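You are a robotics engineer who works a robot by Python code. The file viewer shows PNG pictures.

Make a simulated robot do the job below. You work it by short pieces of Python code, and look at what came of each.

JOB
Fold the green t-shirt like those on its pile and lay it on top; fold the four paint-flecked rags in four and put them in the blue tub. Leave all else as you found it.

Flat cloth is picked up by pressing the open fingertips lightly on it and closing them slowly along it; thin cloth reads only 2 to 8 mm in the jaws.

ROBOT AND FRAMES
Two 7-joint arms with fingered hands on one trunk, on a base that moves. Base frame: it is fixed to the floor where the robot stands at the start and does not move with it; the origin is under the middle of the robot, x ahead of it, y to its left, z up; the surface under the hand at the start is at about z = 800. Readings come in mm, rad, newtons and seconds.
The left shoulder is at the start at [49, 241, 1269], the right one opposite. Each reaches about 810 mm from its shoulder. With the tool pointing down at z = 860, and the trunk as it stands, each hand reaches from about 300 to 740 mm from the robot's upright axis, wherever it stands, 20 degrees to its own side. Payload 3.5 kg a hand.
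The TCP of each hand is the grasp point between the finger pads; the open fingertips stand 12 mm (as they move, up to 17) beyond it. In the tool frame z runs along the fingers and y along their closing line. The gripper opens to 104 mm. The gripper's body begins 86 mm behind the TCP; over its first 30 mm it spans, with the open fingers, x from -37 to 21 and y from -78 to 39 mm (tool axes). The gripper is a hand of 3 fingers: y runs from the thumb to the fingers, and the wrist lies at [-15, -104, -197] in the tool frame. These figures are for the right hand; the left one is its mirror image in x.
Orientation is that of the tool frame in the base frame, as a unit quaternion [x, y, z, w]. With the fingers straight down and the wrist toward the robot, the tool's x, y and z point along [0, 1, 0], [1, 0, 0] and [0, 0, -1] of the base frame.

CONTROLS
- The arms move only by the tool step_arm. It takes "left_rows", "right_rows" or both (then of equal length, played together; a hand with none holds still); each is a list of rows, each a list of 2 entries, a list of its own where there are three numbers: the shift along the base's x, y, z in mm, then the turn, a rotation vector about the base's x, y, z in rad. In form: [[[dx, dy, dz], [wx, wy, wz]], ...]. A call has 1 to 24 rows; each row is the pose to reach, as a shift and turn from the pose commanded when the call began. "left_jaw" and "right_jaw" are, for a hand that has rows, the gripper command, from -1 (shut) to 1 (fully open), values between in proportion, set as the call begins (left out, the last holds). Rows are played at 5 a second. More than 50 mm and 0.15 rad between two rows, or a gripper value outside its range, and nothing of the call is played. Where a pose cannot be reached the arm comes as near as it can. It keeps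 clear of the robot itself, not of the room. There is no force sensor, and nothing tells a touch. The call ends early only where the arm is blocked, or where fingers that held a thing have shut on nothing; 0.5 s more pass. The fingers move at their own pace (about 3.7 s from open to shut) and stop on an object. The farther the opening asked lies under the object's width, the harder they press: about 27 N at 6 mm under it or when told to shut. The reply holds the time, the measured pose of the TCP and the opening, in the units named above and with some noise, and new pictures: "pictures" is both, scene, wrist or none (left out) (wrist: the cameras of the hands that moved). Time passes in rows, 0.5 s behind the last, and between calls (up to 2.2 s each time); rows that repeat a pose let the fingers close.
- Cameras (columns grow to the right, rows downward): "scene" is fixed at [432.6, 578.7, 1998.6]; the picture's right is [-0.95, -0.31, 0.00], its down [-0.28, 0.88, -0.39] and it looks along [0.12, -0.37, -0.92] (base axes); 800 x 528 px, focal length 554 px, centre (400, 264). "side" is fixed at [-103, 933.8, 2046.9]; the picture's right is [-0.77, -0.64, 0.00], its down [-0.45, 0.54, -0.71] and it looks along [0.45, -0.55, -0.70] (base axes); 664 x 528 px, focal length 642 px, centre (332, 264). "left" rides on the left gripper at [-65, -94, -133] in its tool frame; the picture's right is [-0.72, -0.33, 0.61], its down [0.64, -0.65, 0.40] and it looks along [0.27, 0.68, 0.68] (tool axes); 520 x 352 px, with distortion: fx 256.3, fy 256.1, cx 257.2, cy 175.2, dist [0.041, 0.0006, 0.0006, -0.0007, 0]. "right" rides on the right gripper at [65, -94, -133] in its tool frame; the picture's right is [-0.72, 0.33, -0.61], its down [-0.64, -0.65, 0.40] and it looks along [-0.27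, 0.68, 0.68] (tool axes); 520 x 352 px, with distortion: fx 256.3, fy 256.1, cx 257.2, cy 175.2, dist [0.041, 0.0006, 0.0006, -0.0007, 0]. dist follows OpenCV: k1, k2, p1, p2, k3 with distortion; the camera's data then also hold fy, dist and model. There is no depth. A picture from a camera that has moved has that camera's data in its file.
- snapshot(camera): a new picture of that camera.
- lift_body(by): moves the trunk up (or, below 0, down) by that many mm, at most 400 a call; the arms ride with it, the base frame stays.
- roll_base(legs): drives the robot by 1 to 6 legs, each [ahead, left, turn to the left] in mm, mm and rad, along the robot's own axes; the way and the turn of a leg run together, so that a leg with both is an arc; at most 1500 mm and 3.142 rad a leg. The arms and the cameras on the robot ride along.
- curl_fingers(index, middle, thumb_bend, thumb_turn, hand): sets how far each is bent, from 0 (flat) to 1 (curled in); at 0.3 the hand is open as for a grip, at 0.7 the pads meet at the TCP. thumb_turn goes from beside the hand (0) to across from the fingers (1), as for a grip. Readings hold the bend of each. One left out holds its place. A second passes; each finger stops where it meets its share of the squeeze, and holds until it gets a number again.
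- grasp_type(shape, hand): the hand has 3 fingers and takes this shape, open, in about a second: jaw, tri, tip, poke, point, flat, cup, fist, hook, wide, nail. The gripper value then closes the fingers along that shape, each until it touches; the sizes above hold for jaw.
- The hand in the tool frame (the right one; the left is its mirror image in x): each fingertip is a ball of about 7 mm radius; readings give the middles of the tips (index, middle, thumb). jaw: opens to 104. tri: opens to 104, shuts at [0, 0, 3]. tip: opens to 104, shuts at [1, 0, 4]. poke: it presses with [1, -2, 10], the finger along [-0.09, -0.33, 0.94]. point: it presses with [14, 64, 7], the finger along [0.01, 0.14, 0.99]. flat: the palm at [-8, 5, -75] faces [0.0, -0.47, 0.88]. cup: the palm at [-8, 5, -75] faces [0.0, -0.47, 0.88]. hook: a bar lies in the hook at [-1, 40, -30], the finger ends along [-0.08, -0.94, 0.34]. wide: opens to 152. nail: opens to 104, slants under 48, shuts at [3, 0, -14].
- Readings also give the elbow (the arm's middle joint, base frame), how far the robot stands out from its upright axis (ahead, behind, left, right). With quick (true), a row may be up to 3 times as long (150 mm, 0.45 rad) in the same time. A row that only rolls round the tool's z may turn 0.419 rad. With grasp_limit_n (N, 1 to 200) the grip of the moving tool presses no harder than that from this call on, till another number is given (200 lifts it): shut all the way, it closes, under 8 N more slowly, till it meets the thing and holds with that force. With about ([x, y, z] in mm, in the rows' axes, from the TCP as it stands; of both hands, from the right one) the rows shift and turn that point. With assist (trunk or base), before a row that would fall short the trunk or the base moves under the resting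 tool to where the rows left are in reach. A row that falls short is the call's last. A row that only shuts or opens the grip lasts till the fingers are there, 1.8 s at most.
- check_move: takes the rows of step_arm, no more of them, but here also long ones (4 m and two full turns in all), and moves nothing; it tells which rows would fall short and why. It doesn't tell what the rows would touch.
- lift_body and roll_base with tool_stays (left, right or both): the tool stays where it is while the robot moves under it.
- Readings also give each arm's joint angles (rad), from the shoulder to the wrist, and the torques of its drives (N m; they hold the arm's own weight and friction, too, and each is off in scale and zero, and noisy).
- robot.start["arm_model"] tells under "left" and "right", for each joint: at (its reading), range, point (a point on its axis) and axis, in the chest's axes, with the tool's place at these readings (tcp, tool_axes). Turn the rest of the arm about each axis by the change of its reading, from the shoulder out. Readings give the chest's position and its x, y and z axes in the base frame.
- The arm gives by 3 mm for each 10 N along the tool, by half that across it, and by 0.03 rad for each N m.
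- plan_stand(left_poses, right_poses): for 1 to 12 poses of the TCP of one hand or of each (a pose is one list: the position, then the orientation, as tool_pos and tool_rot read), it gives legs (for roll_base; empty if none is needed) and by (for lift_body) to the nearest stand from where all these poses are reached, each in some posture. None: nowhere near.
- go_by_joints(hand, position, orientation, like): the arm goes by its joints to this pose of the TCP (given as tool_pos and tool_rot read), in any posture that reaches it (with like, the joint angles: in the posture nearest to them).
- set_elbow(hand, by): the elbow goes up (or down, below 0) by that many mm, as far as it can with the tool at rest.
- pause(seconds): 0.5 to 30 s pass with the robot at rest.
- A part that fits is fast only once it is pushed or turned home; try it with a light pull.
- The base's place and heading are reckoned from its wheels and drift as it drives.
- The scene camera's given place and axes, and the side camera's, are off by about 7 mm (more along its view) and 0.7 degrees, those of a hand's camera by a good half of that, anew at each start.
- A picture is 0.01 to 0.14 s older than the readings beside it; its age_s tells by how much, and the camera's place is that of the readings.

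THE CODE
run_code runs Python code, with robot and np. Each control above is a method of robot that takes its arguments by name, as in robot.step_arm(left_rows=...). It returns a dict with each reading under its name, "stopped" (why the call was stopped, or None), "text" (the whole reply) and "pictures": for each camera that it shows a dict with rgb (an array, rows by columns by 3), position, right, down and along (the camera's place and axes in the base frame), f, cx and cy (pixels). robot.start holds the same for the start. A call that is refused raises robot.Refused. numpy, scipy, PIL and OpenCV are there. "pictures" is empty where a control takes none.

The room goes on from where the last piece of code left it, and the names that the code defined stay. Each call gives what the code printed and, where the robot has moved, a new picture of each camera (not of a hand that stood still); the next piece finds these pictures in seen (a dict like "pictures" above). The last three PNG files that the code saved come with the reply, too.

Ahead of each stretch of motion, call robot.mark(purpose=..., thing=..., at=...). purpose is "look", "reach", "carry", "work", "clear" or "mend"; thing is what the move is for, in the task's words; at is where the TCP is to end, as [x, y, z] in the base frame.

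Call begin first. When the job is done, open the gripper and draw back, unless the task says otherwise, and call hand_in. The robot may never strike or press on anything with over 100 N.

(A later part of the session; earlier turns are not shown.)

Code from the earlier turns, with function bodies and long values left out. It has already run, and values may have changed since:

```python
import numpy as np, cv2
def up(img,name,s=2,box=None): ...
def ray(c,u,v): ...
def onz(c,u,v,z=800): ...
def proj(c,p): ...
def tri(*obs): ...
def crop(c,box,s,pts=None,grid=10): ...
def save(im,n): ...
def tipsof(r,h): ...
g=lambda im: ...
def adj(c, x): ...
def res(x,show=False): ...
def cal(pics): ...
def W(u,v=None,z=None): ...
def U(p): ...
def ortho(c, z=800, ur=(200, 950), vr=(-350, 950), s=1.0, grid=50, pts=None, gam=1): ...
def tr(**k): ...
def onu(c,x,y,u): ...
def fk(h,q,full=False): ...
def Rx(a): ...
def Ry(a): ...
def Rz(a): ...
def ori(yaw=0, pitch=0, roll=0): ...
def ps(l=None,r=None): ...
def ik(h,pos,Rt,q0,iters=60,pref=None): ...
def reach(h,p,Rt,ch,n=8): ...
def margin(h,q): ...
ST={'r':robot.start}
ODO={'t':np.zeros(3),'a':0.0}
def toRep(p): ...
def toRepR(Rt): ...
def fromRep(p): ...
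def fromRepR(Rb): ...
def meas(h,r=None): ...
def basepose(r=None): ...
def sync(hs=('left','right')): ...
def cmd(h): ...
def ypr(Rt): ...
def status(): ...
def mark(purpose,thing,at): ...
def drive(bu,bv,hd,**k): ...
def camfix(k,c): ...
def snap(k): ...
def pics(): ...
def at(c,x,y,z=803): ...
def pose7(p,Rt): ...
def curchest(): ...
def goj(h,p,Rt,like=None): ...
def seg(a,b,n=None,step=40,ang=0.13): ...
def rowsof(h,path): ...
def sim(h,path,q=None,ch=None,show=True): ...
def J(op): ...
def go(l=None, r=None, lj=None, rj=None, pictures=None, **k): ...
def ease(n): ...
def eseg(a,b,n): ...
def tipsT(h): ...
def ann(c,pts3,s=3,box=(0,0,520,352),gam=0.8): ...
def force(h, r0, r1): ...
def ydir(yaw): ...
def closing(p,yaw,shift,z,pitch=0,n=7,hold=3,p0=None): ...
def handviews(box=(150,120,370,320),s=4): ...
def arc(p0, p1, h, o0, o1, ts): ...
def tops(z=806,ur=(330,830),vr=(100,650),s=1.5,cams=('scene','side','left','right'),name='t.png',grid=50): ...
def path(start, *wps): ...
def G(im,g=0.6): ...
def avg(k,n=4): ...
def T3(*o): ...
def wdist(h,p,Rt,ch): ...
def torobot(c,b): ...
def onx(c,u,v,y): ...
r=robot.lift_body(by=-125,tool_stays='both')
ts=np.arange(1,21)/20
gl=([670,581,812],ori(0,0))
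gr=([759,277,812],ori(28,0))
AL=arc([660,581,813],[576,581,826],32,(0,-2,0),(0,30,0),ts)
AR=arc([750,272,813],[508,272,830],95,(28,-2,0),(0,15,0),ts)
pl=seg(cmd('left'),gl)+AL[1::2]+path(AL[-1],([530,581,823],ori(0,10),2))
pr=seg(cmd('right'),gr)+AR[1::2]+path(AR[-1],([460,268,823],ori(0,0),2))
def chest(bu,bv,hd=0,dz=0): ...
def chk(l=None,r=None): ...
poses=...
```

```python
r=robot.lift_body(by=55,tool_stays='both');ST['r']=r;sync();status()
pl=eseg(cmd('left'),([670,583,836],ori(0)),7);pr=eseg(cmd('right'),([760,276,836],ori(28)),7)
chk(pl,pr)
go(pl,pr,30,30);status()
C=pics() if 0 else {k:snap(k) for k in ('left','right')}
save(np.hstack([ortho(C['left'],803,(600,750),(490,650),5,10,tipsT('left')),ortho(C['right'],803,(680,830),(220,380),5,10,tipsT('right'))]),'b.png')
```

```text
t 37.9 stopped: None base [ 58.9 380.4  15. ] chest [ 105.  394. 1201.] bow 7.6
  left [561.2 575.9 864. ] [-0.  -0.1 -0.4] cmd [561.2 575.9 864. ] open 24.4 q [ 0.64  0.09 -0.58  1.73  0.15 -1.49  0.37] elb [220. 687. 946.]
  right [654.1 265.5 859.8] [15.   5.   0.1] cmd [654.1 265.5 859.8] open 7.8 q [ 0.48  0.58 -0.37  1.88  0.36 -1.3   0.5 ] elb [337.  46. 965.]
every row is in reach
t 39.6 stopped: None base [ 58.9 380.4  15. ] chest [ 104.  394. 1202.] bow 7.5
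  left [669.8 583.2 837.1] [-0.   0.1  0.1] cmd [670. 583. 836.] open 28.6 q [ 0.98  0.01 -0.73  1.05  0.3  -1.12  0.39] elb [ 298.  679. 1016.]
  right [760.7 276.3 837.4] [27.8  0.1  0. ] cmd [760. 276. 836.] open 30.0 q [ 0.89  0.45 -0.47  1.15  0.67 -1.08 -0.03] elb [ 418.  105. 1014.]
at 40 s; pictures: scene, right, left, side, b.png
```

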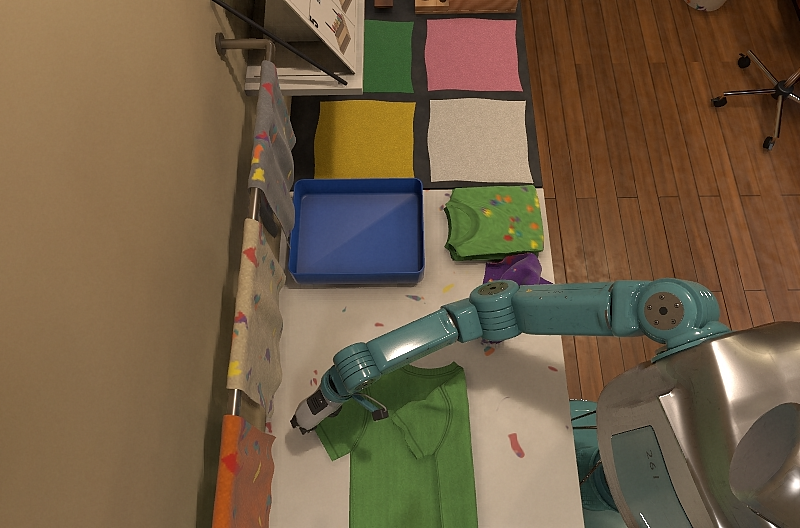

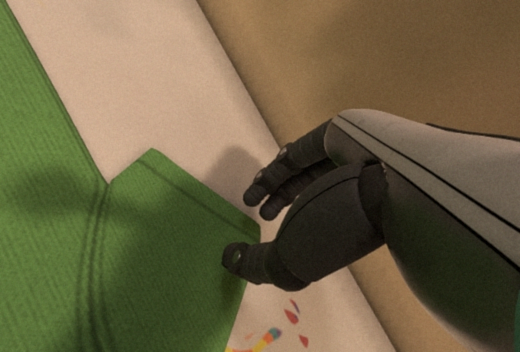

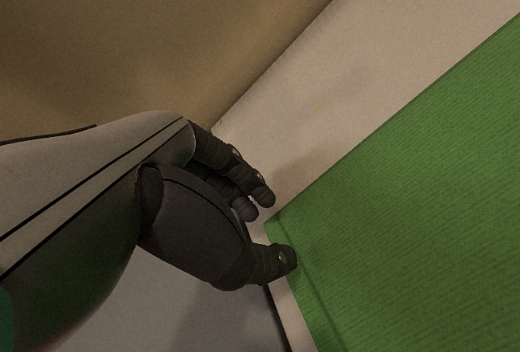

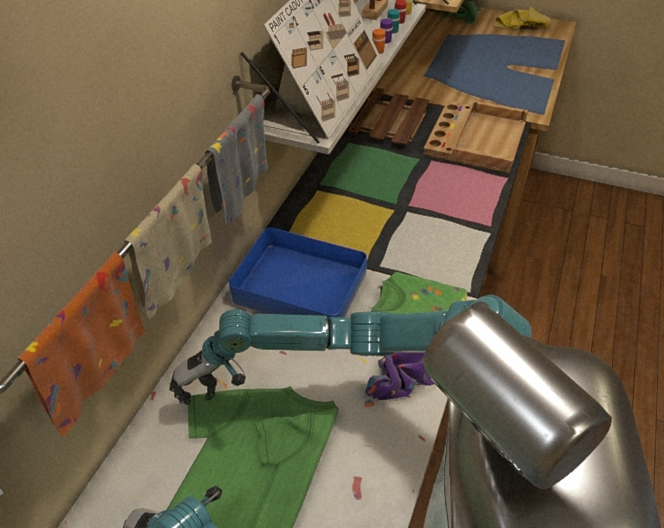

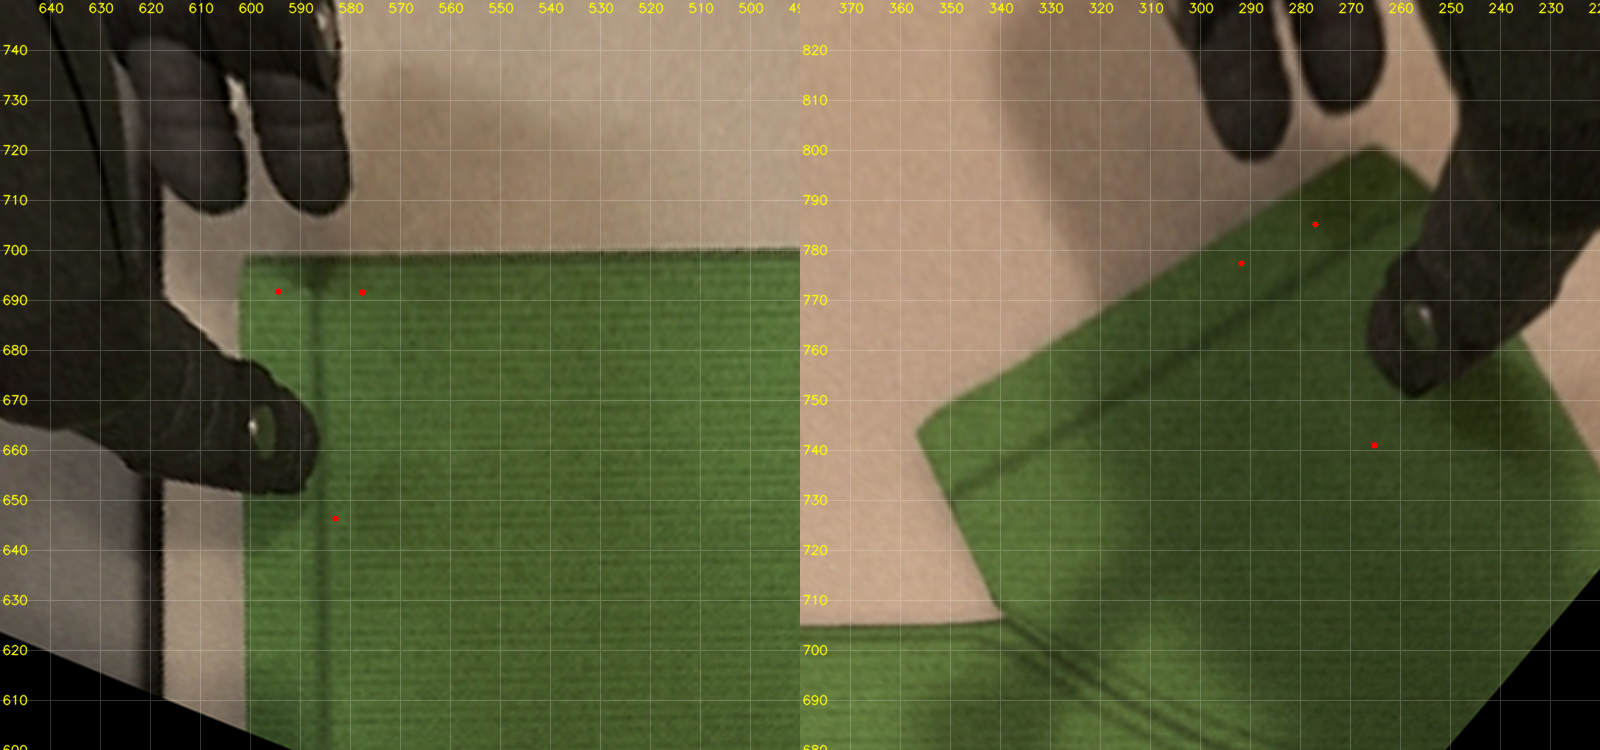

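```python
ODO['t']=np.array([3.,0,0])
gl=np.array([674,583,811.]);gr=np.array([764.5,278,811.])
go(eseg(cmd('left'),(gl,ori(0)),4),eseg(cmd('right'),(gr,ori(28)),4));status()
mark('work','green t-shirt',gr-ydir(28)*14)
go(closing(gl,0,-14,810,0,hold=2),closing(gr,28,-14,810,0,hold=2),0,0);status()
for h in ('left','right'):print(ST['r'][h+'_fingertips'],tipsT(h))
C=handviews((190,160,330,300),6)
C=tops(805,(400,820),(130,630),1.6,cams=('scene','left'),grid=20)
```

```text
t 40.9 stopped: None base [ 55.9 380.4  15. ] chest [ 101.  394. 1202.] bow 7.5
  left [673.6 583.2 813. ] [-0.   0.2  0.1] cmd [674. 583. 811.] open 28.6 q [ 0.99 -0.02 -0.73  0.91  0.3  -1.01  0.37] elb [ 299.  670. 1019.]
  right [764.7 278.2 813.6] [27.8  0.1 -0.1] cmd [764.5 278.  811. ] open 30.1 q [ 0.9   0.41 -0.48  1.03  0.67 -0.99 -0.07] elb [ 417.  117. 1014.]
t 43.2 stopped: None base [ 55.9 380.4  15. ] chest [ 101.  394. 1202.] bow 7.5
  left [660.  581.8 813.5] [ 0.1  0.3 -0.1] cmd [660. 583. 810.] open 0.0 q [ 0.94  0.01 -0.73  1.03  0.28 -1.06  0.39] elb [ 287.  678. 1006.]
  right [752.6 272.7 813.8] [27.8  0.3 -0. ] cmd [752.1 271.4 810. ] open 0.0 q [ 0.84  0.45 -0.47  1.13  0.66 -1.02 -0.04] elb [ 408.  104. 1006.]
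[[-7.0, 2.9, 4.8], [11.9, 2.6, 4.1], [0.4, -9.6, 4.1]] [[662.96 574.83 808.72]
 [662.64 593.73 809.4 ]
 [650.45 582.22 809.35]]
[[5.1, 2.9, 4.2], [-12.5, 0.3, 3.5], [-1.3, -8.8, 4.2]] [[752.79 278.53 809.61]
 [758.71 261.75 810.31]
 [745.44 267.41 809.56]]
at 44 s; pictures: scene, right, left, side, h.png, t.png
```

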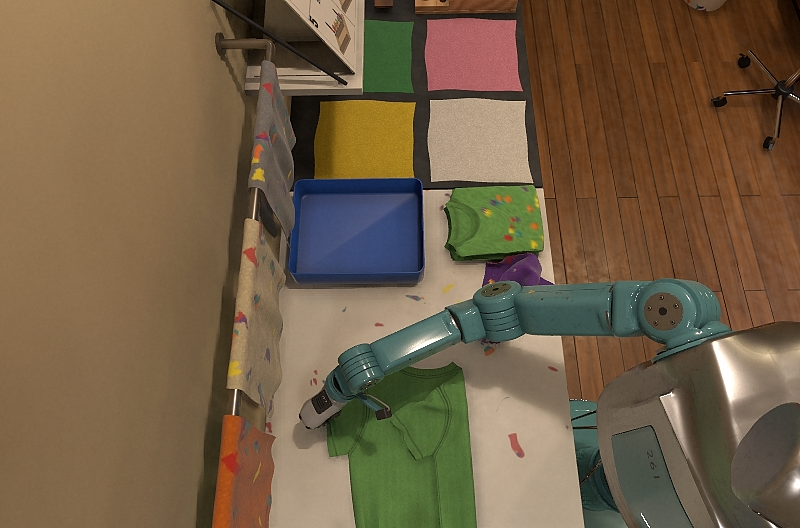

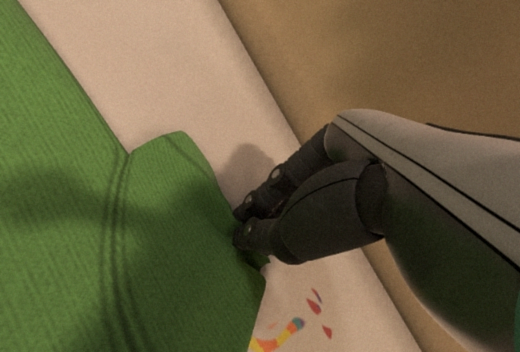

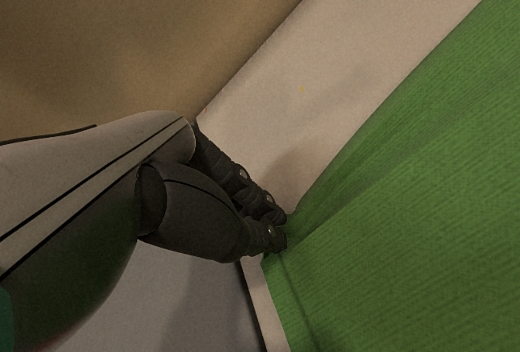

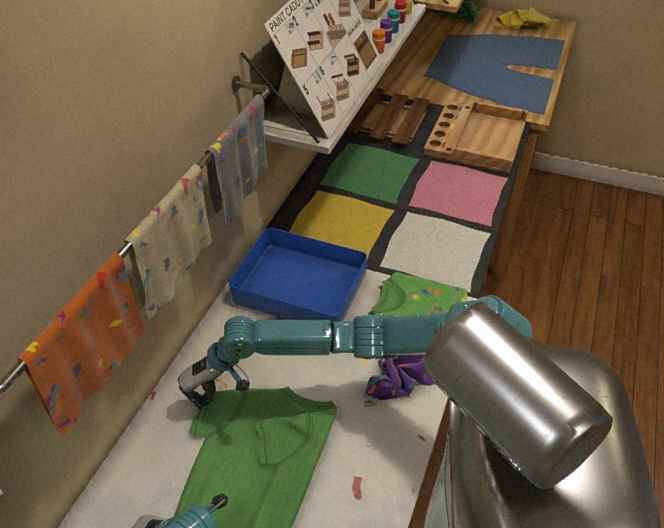

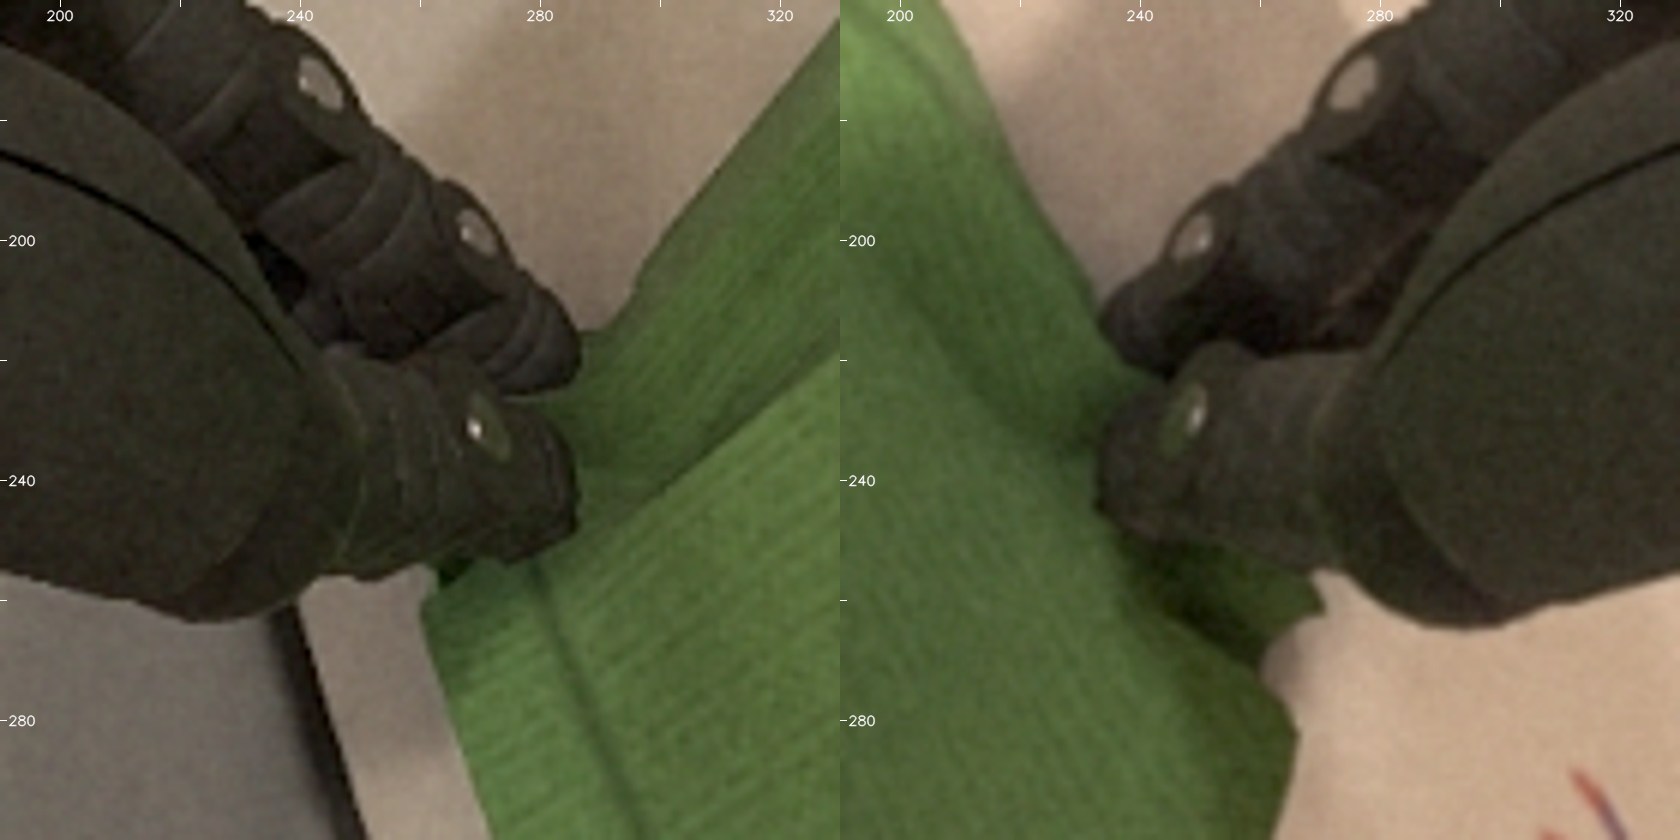

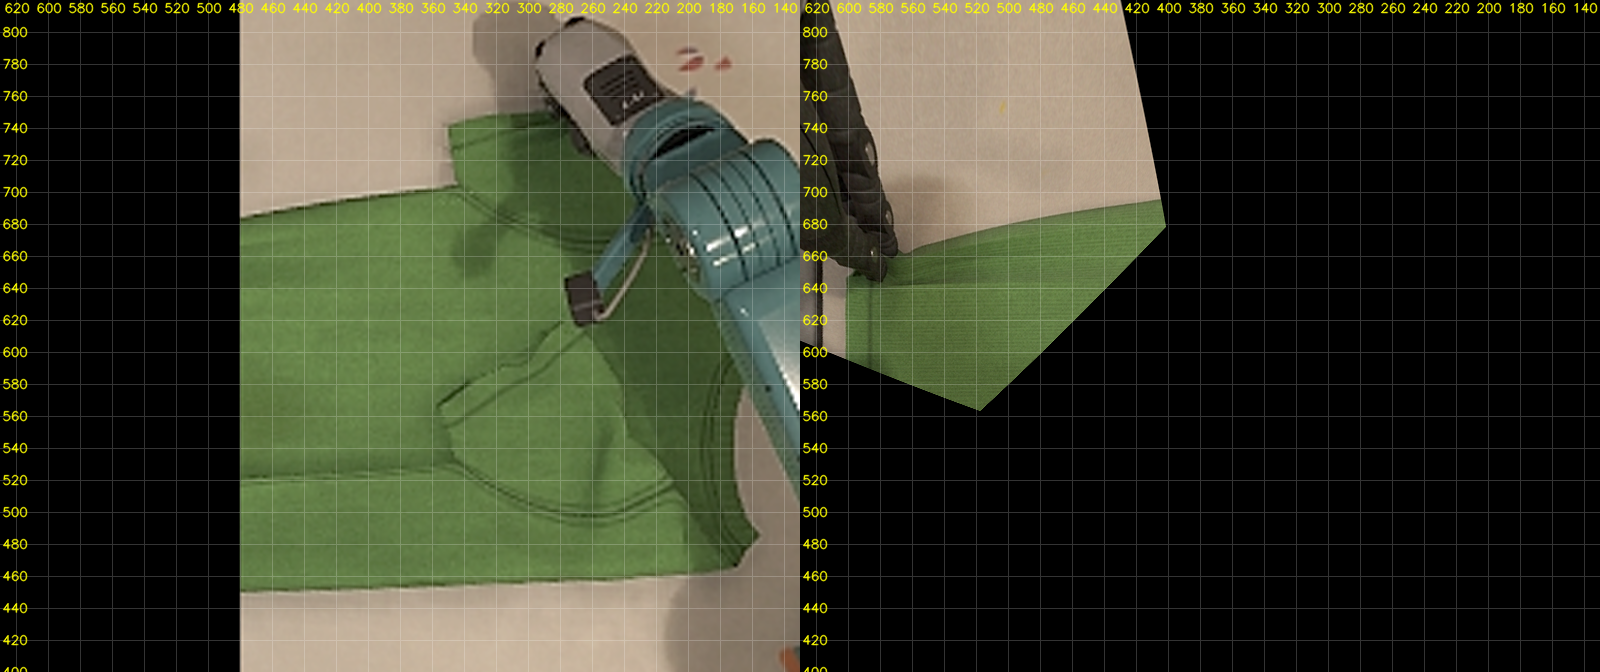

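```python
ts=np.arange(1,19)/18
AL=arc([660,582,813],[595,582,826],28,(0,0,0),(0,35,0),ts)
AR=arc([752,272,813],[539,268,832],86,(28,0,0),(-5,15,0),ts)
chk(AL,AR)
q=sim('right',AR[1::3]);q=sim('left',AL[1::3])
mark('work','green t-shirt',AR[-1][0])
go(AL,AR);status()
C=tops(806,(400,720),(130,630),1.6,grid=20)
```

```text
every row is in reach
[741. 272. 843.] [ 0.8   0.49 -0.45  1.32  0.6  -1.11  0.11] 0.89 0.0 [ 399.   89. 1002.]
[709. 271. 883.] [ 0.71  0.55 -0.42  1.62  0.5  -1.25  0.34] 0.75 0.0 [380.  66. 993.]
[662. 270. 906.] [ 0.59  0.6  -0.39  1.91  0.38 -1.39  0.54] 0.6 0.0 [356.  48. 981.]
[612. 269. 906.] [ 0.44  0.61 -0.4   2.15  0.22 -1.49  0.72] 0.37 0.0 [325.  37. 966.]
[570. 269. 885.] [ 0.28  0.59 -0.45  2.28 -0.01 -1.52  0.86] 0.23 0.0 [286.  32. 948.]
[543. 268. 847.] [ 0.14  0.54 -0.52  2.27 -0.26 -1.47  0.99] 0.24 0.0 [247.  35. 934.]
[657. 582. 823.] [ 0.89  0.05 -0.74  1.15  0.24 -1.06  0.43] 0.45 0.0 [275. 687. 995.]
[647. 582. 837.] [ 0.81  0.12 -0.74  1.34  0.17 -1.05  0.49] 0.52 0.0 [253. 700. 978.]
[633. 582. 846.] [ 0.72  0.17 -0.74  1.5   0.08 -1.02  0.55] 0.57 0.0 [228. 711. 961.]
[617. 582. 848.] [ 0.62  0.22 -0.74  1.61 -0.03 -0.94  0.61] 0.62 0.0 [200. 717. 946.]
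[604. 582. 842.] [ 0.52  0.24 -0.73  1.67 -0.17 -0.83  0.68] 0.64 0.0 [172. 718. 932.]
[596. 582. 831.] [ 0.42  0.24 -0.7   1.67 -0.35 -0.68  0.76] 0.64 0.0 [146. 710. 920.]
t 48.1 stopped: None base [ 55.9 380.4  15. ] chest [ 101.  394. 1202.] bow 7.5
  left [594.3 581.9 827.3] [ 0.1 35.2 -0.2] cmd [595. 582. 826.] open 0.0 q [ 0.38  0.22 -0.68  1.66 -0.41 -0.62  0.79] elb [137. 704. 916.]
  right [538.8 268.1 833.2] [-5.1 15.1 -0.1] cmd [539. 268. 832.] open 0.0 q [ 0.1   0.5  -0.52  2.24 -0.35 -1.45  1.01] elb [232.  44. 927.]
at 49 s; pictures: scene, right, left, side, t.png
```

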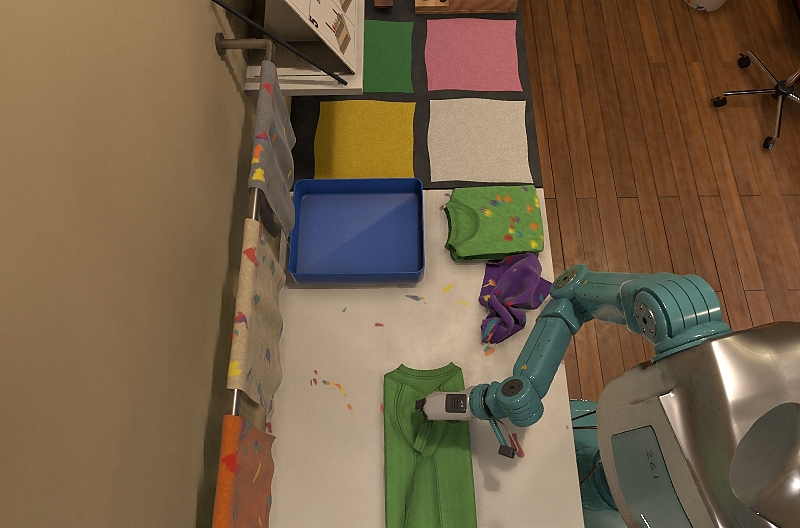

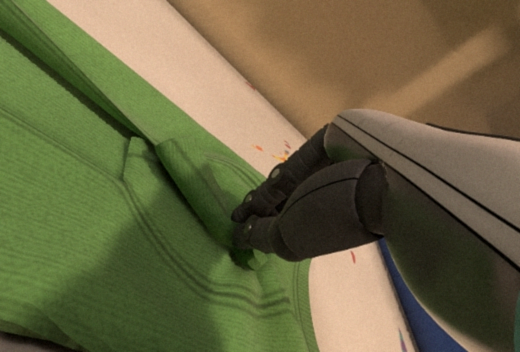

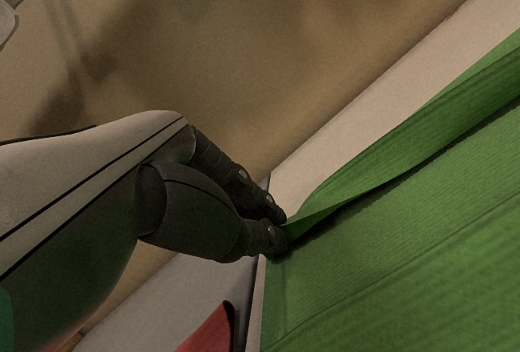

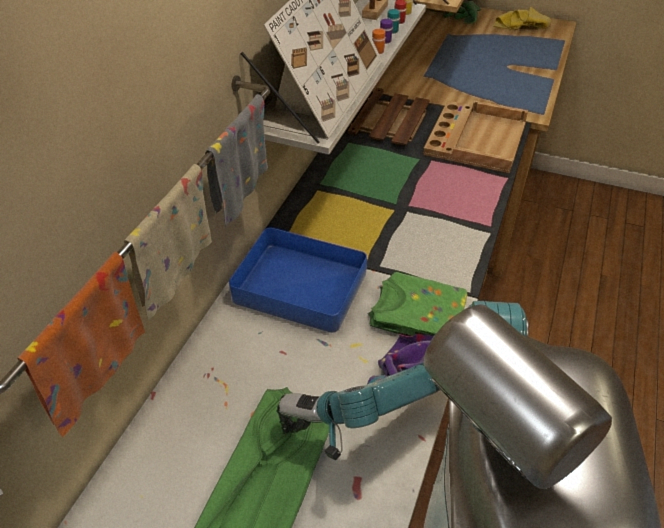

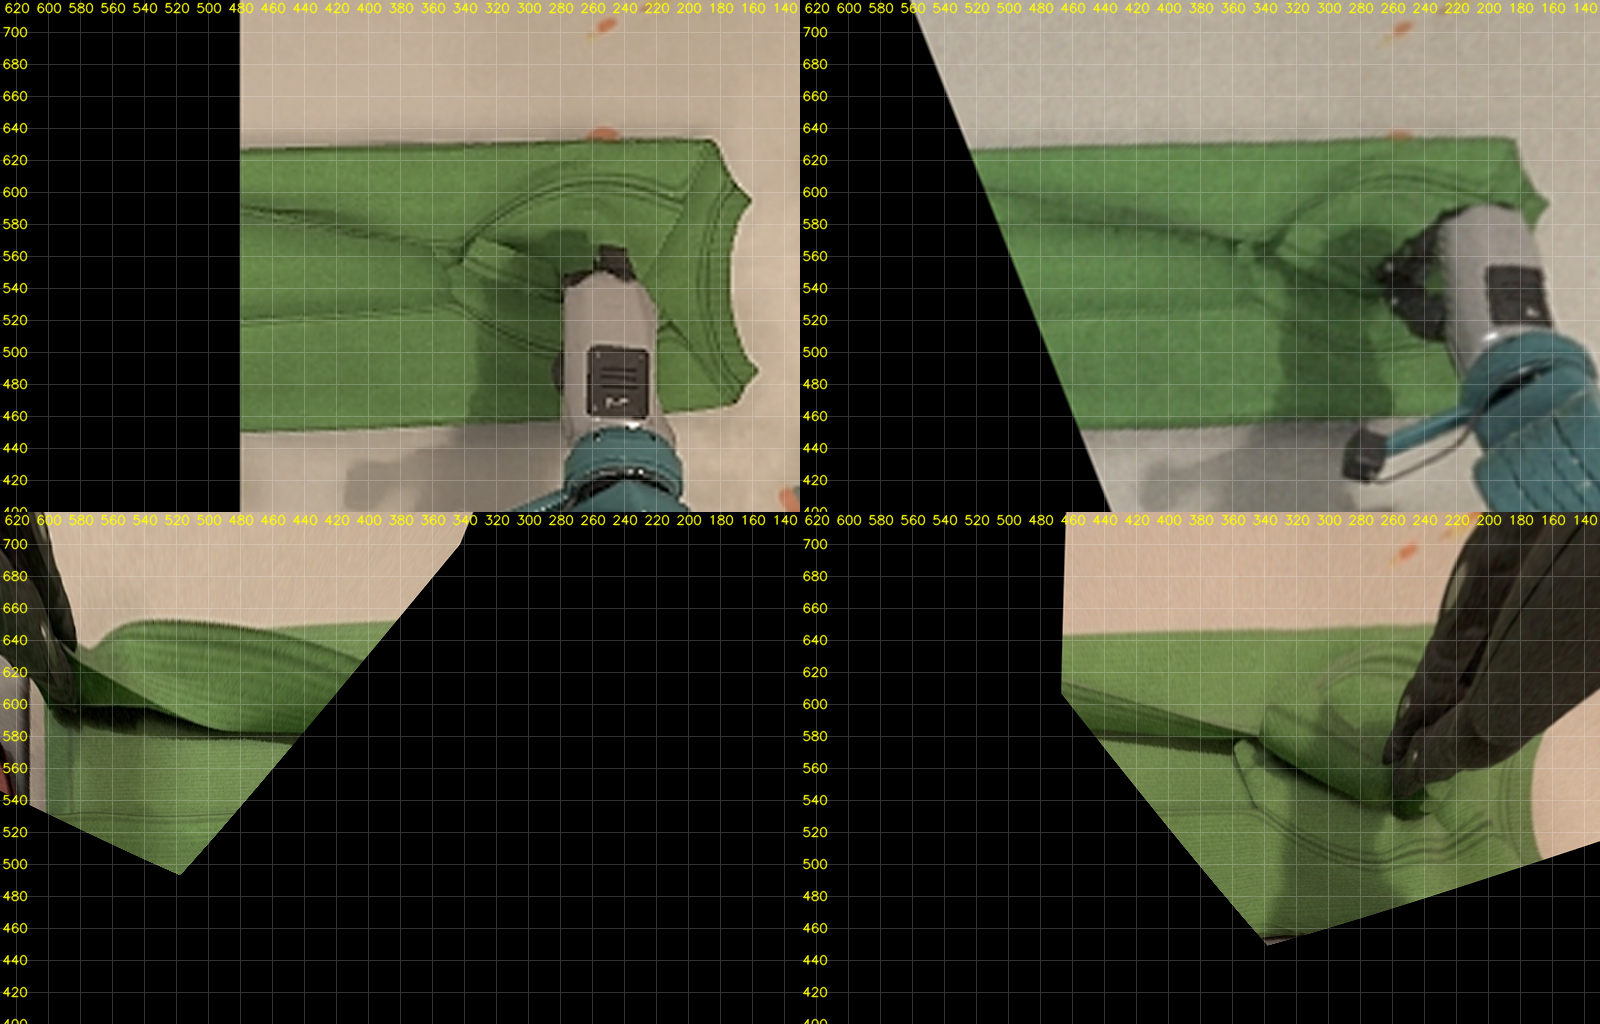

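```python
pl=path(cmd('left'),([583,582,826],ori(0,28),4),([520,582,822.5],ori(0,5),7),([495,570,880],ori(-10,0),3))
pr=path(cmd('right'),([526,267,829],ori(-8,10),4),([458,267,824],ori(-8,-3),7),([462,258,880],ori(5,-8),3))
chk(pl,pr)
mark('clear','green t-shirt',pr[-1][0])
go(pl,pr,22,20);status()
C=tops(808,(400,720),(130,630),1.6,grid=20)
```

```text
every row is in reach
t 54.2 stopped: None base [ 55.9 380.4  15. ] chest [ 101.  394. 1201.] bow 7.5
  left [494.1 570.2 881.2] [-10.    0.1   0.1] cmd [495. 570. 880.] open 24.6 q [ 0.64  0.33 -0.72  2.02  0.36 -1.54  0.45] elb [191. 751. 954.]
  right [461.7 258.  880.7] [ 4.8 -7.9 -0.3] cmd [462. 258. 880.] open 21.6 q [ 0.18  0.5  -0.33  2.49  0.21 -1.92  0.74] elb [259.  46. 931.]
at 54 s; pictures: scene, right, left, side, t.png
```

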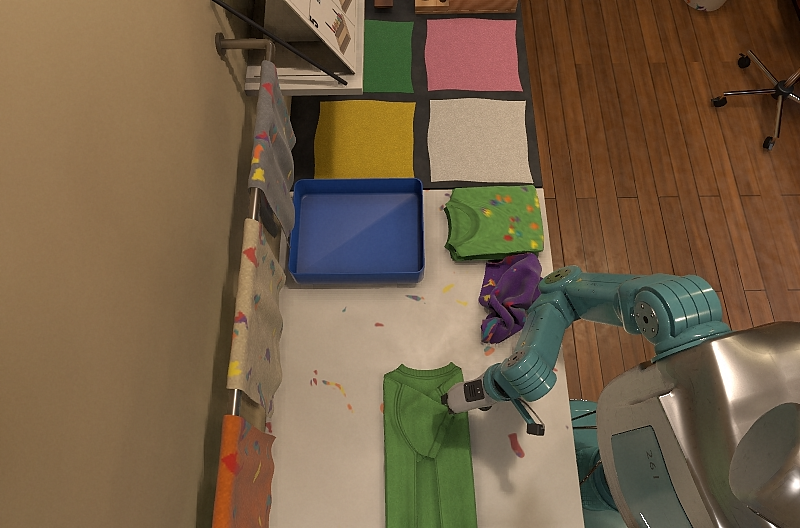

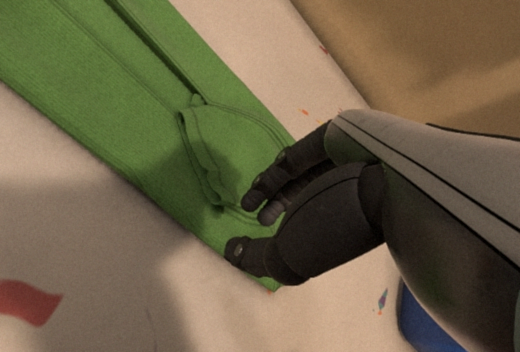

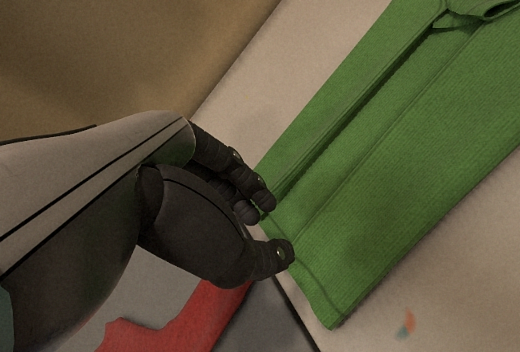

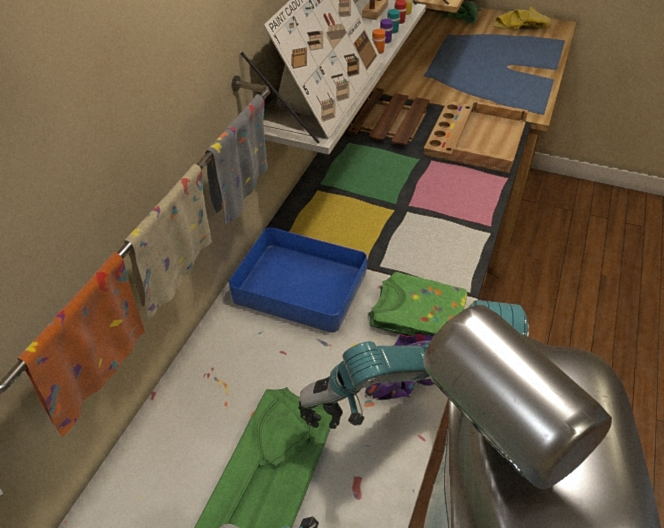

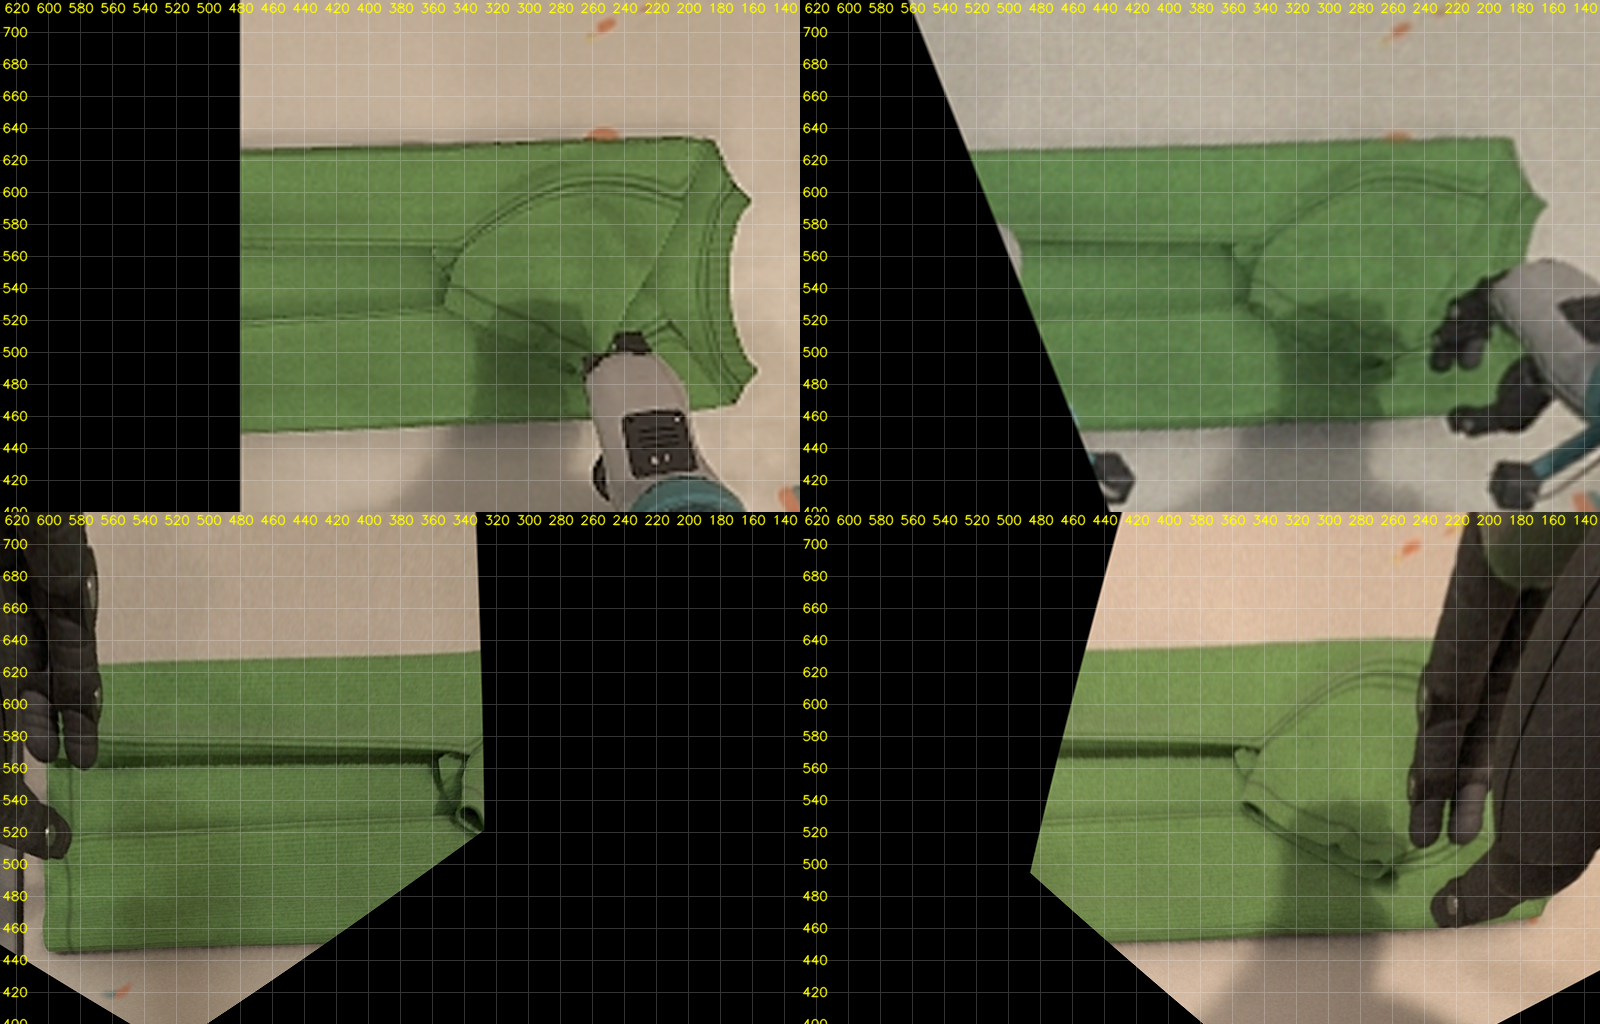

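```python
save(G(crop(C['left'],(240,0,520,340),4)),'a.png')
save(G(crop(C['right'],(0,0,320,300),4)),'b.png')
print(T3((C['left'],447,8),(C['right'],204,102)),T3((C['left'],486,16),(C['right'],177,112)))
```

```text
(array([560.9, 344.6, 818. ]), [0.5, 0.5]) (array([525.8, 351.9, 820.6]), [1.1, 1.1])
at 54 s; pictures: a.png, b.png
```

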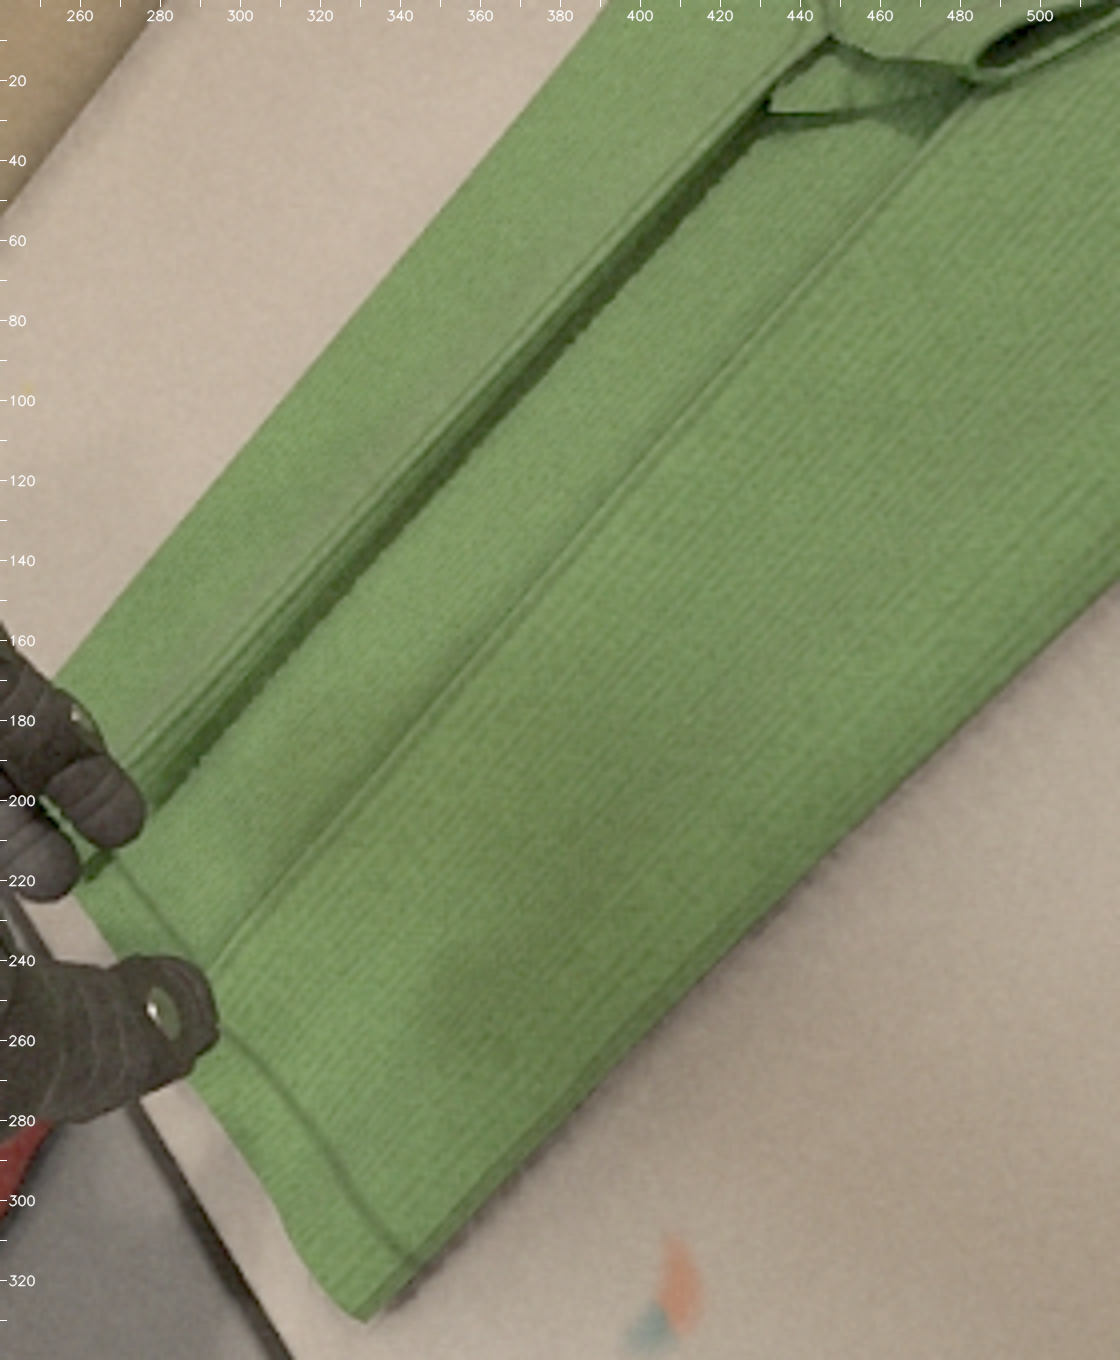

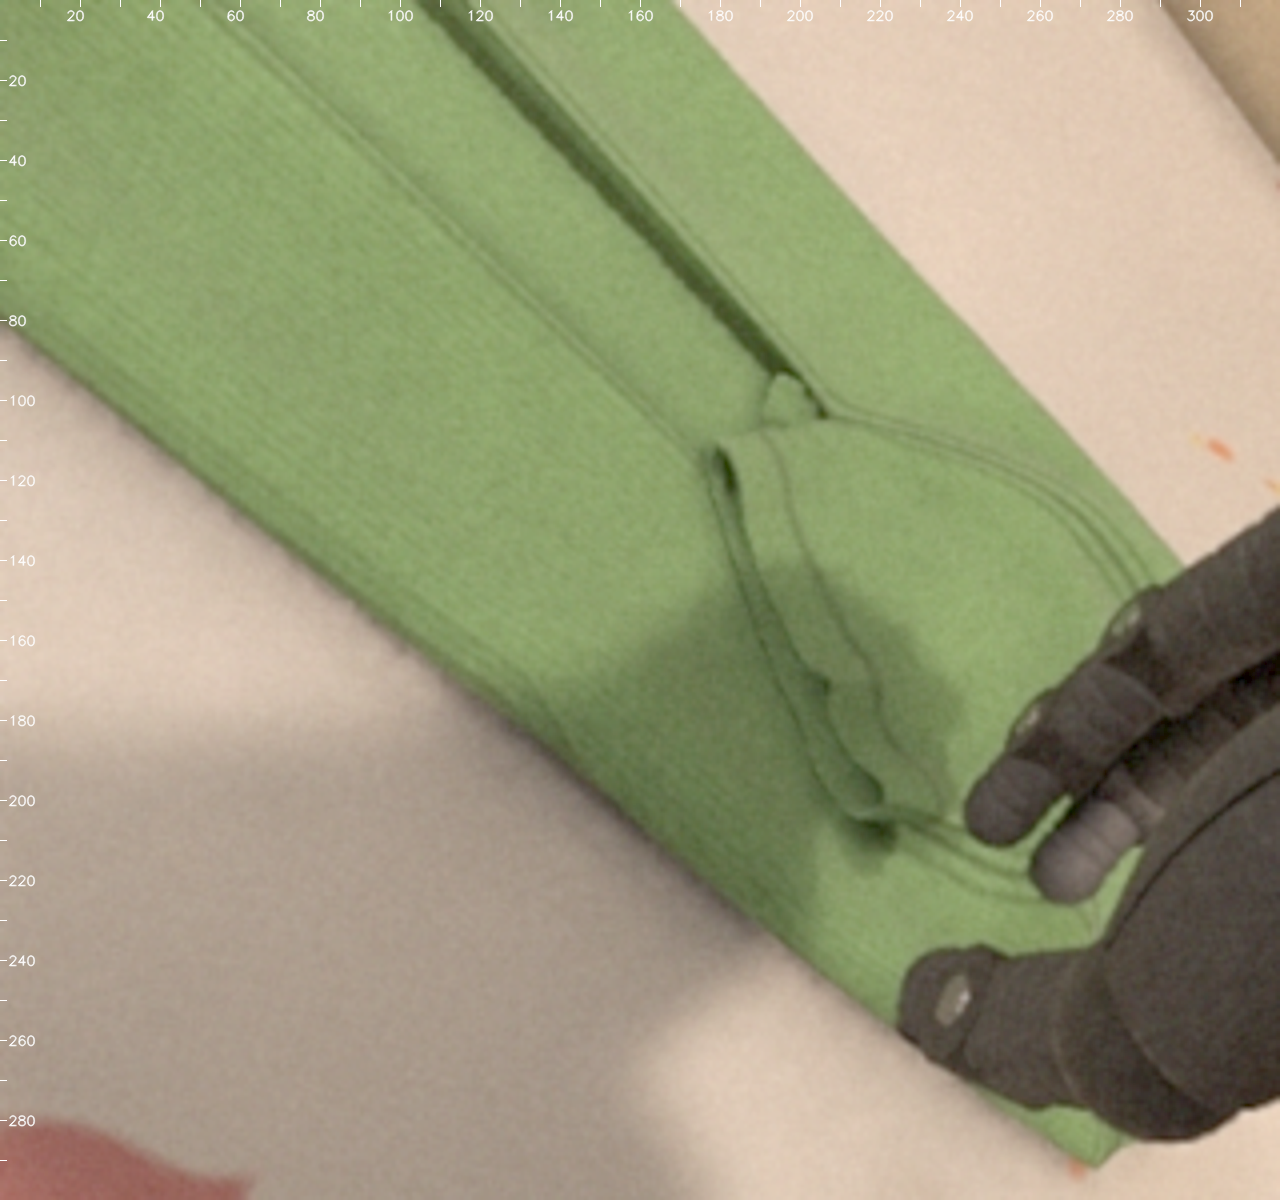

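```python
pl=eseg(cmd('left'),([484,181,842],ori(-80,-2)),16)
pr=eseg(cmd('right'),([613,195,842],ori(85,4)),16)
for i,(p,Rt) in enumerate(pl): p[2]+=15*np.sin(np.pi*(i+1)/16)
chk(pl,pr)
ql=sim('left',pl[3::4]);qr=sim('right',pr[3::4])
ts=np.arange(1,25)/24
AL=arc([482,195,813],[471,566,834],135,(-80,-2,0),(-85,30,0),ts)
AR=arc([614,216,813],[599,569,834],128,(85,4,0),(80,-15,0),ts)
print();sim('left',AL[2::3],ql[-1]);sim('right',AR[2::3],qr[-1]);
chk(pl[1::2]+AL[1::2],pr[1::2]+AR[1::2])
```

```text
left hand would fall short: row 14, 15, 16 (row 14: joint 2 at its end (1 is at the shoulder); short by 19.0 mm and 0.052 rad; no clear posture reaches the last pose from here; it does with the base 0.0 mm ahead and -100.0 to the left; it does with the tool turned by [-0.471, -0.244, 0.0] rad about the base axes; with assist the robot looks for a place from which the rows are in reach)
[493. 509. 885.] [ 0.69  0.23 -0.82  1.97  0.41 -1.53  0.36] 0.48 0.0 [214. 725. 957.]
[490. 375. 876.] [ 0.81 -0.02 -1.    1.69  0.53 -1.4   0.13] 0.39 0.0 [259. 656. 974.]
[486. 242. 859.] [ 0.95 -0.37 -1.13  1.14  0.75 -1.19 -0.26] 0.03 0.0 [ 292.  556. 1022.]
[484. 181. 842.] [ 1.11 -0.37 -1.36  0.92  1.04 -1.   -0.31] 0.03 74.7 [ 314.  560. 1053.]
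[486. 248. 874.] [ 0.15  0.6  -0.21  2.41  0.42 -1.69  0.56] 0.1 0.0 [257.  15. 948.]
[538. 226. 861.] [ 0.18  0.81 -0.14  2.13  0.91 -1.29 -0.  ] 0.39 0.0 [276. -31. 990.]
[589. 205. 848.] [ 0.42  0.86 -0.26  1.69  1.39 -1.24 -0.78] 0.77 0.0 [ 322.  -28. 1014.]
[613. 195. 842.] [ 0.58  0.82 -0.33  1.44  1.51 -1.36 -1.13] 0.65 0.0 [ 351.   -8. 1018.]

[481. 217. 866.] [ 1.17 -0.37 -1.39  1.01  1.22 -0.97 -0.42] 0.03 0.5 [ 321.  562. 1066.]
[480. 259. 912.] [ 1.21 -0.18 -1.32  1.3   1.25 -1.02 -0.36] 0.22 0.0 [ 331.  621. 1067.]
[478. 316. 945.] [ 1.21  0.03 -1.24  1.53  1.34 -1.05 -0.38] 0.43 0.0 [ 325.  683. 1065.]
[476. 380. 958.] [ 1.17  0.23 -1.16  1.67  1.46 -1.06 -0.5 ] 0.63 0.0 [ 302.  742. 1058.]
[475. 445. 952.] [ 1.09  0.41 -1.07  1.72  1.62 -1.06 -0.7 ] 0.8 0.0 [ 267.  789. 1047.]
[473. 502. 926.] [ 0.99  0.54 -0.99  1.67  1.78 -1.08 -0.97] 0.85 0.0 [ 232.  817. 1033.]
[472. 544. 884.] [ 0.88  0.58 -0.93  1.52  1.92 -1.13 -1.25] 0.88 0.0 [ 207.  823. 1017.]
[471. 566. 834.] [ 0.81  0.54 -0.89  1.31  2.01 -1.2  -1.52] 0.81 0.0 [199. 811. 999.]
[613. 237. 863.] [ 0.66  0.77 -0.4   1.53  1.42 -1.37 -0.95] 0.63 0.0 [ 367.    7. 1019.]
[611. 277. 907.] [ 0.79  0.72 -0.47  1.62  1.35 -1.45 -0.75] 0.56 0.0 [ 390.   26. 1029.]
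[609. 331. 938.] [ 0.93  0.61 -0.56  1.63  1.26 -1.52 -0.57] 0.49 0.0 [ 418.   64. 1037.]
[606. 392. 952.] [ 1.04  0.46 -0.66  1.57  1.16 -1.55 -0.45] 0.45 0.0 [ 439.  115. 1046.]
[604. 454. 945.] [ 1.12  0.29 -0.76  1.43  1.06 -1.54 -0.39] 0.47 0.0 [ 449.  169. 1055.]
[602. 508. 921.] [ 1.17  0.13 -0.84  1.23  0.98 -1.47 -0.38] 0.53 0.0 [ 448.  220. 1061.]
[600. 548. 882.] [ 1.19 -0.02 -0.89  0.97  0.92 -1.36 -0.42] 0.38 0.0 [ 437.  266. 1067.]
[599. 569. 834.] [ 1.21 -0.17 -0.92  0.65  0.9  -1.22 -0.51] 0.23 0.0 [ 422.  307. 1076.]
left hand would fall short: row 7, 8, 9 (row 7: joint 2 at its end (1 is at the shoulder); short by 19.0 mm and 0.052 rad; another posture of the arm reaches the last pose; with assist the robot looks for a place from which the rows are in reach)
at 54 s; pictures: scene, side
```

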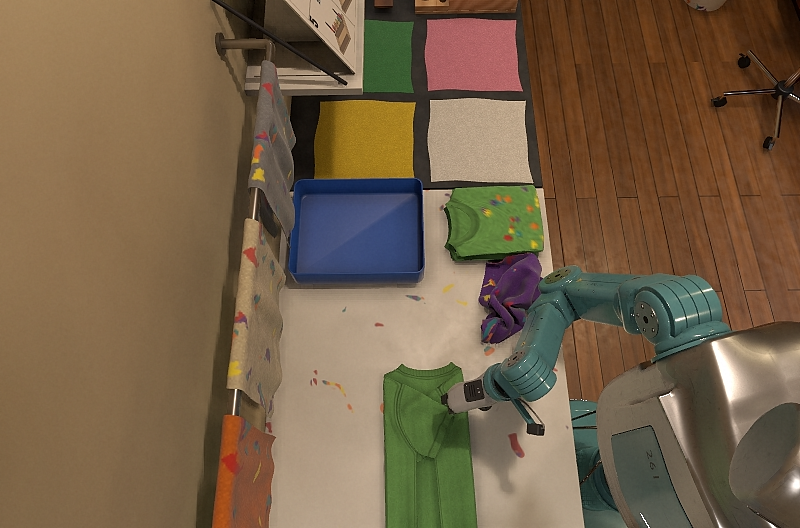

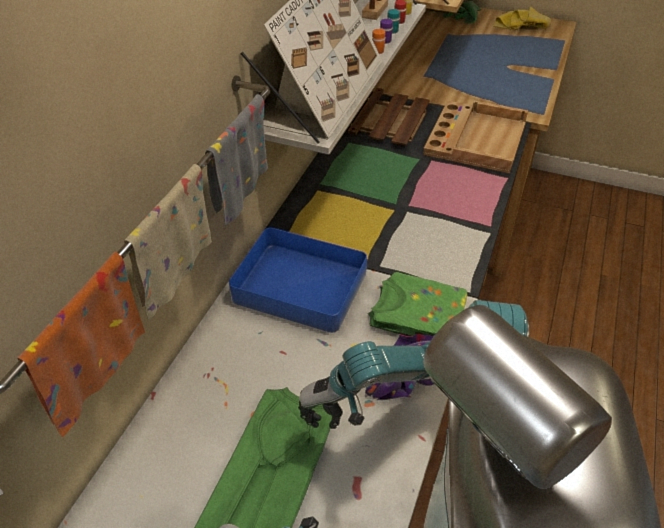

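```python
for bv in (290,270,250):
    ch=chest(56,bv,15,-70);d=bv-380.4
    a=(cmd('left')[0]+[0,d,0],cmd('left')[1])
    pl=eseg(a,([484,181,812],ori(-80,-2)),8)
    print(bv);ql=sim('left',pl,ch=ch,show=False);print(ql[-1],margin('left',ql[-1]))
    cp,Rc=ch;print(np.linalg.norm(Rc@fk('left',ql[-1])[0]+cp-pl[-1][0]))
    qr=sim('right',eseg(cmd('right'),([613,195,812],ori(85,4)),8),ch=ch,show=False);print(qr[-1],[(Rc@fk('right',q,True)[2][3]+cp).round() for q in qr[::3]])
```

```text
290
[ 0.92 -0.3  -1.14  1.05  0.91 -1.14 -0.59] 0.09803012762582575
1.405692850242292e-05
[ 0.67  0.66 -0.52  1.42  1.38 -1.23 -1.  ] [array([295.,  24., 922.]), array([312., -62., 961.]), array([364., -61., 998.])]
270
[ 0.92 -0.24 -1.13  1.13  0.93 -1.16 -0.58] 0.16148524934413896
7.192922448593782e-06
[ 0.7   0.63 -0.56  1.42  1.36 -1.21 -0.96] [array([302.,  20., 923.]), array([320., -67., 958.]), array([370., -71., 997.])]
250
[ 0.91 -0.18 -1.12  1.2   0.94 -1.19 -0.59] 0.22147259103384528
4.141546419739146e-06
[ 0.72  0.6  -0.59  1.41  1.33 -1.2  -0.93] [array([306.,  19., 922.]), array([327., -70., 954.]), array([375., -79., 994.])]
at 54 s; pictures: none, as the robot has not moved
```

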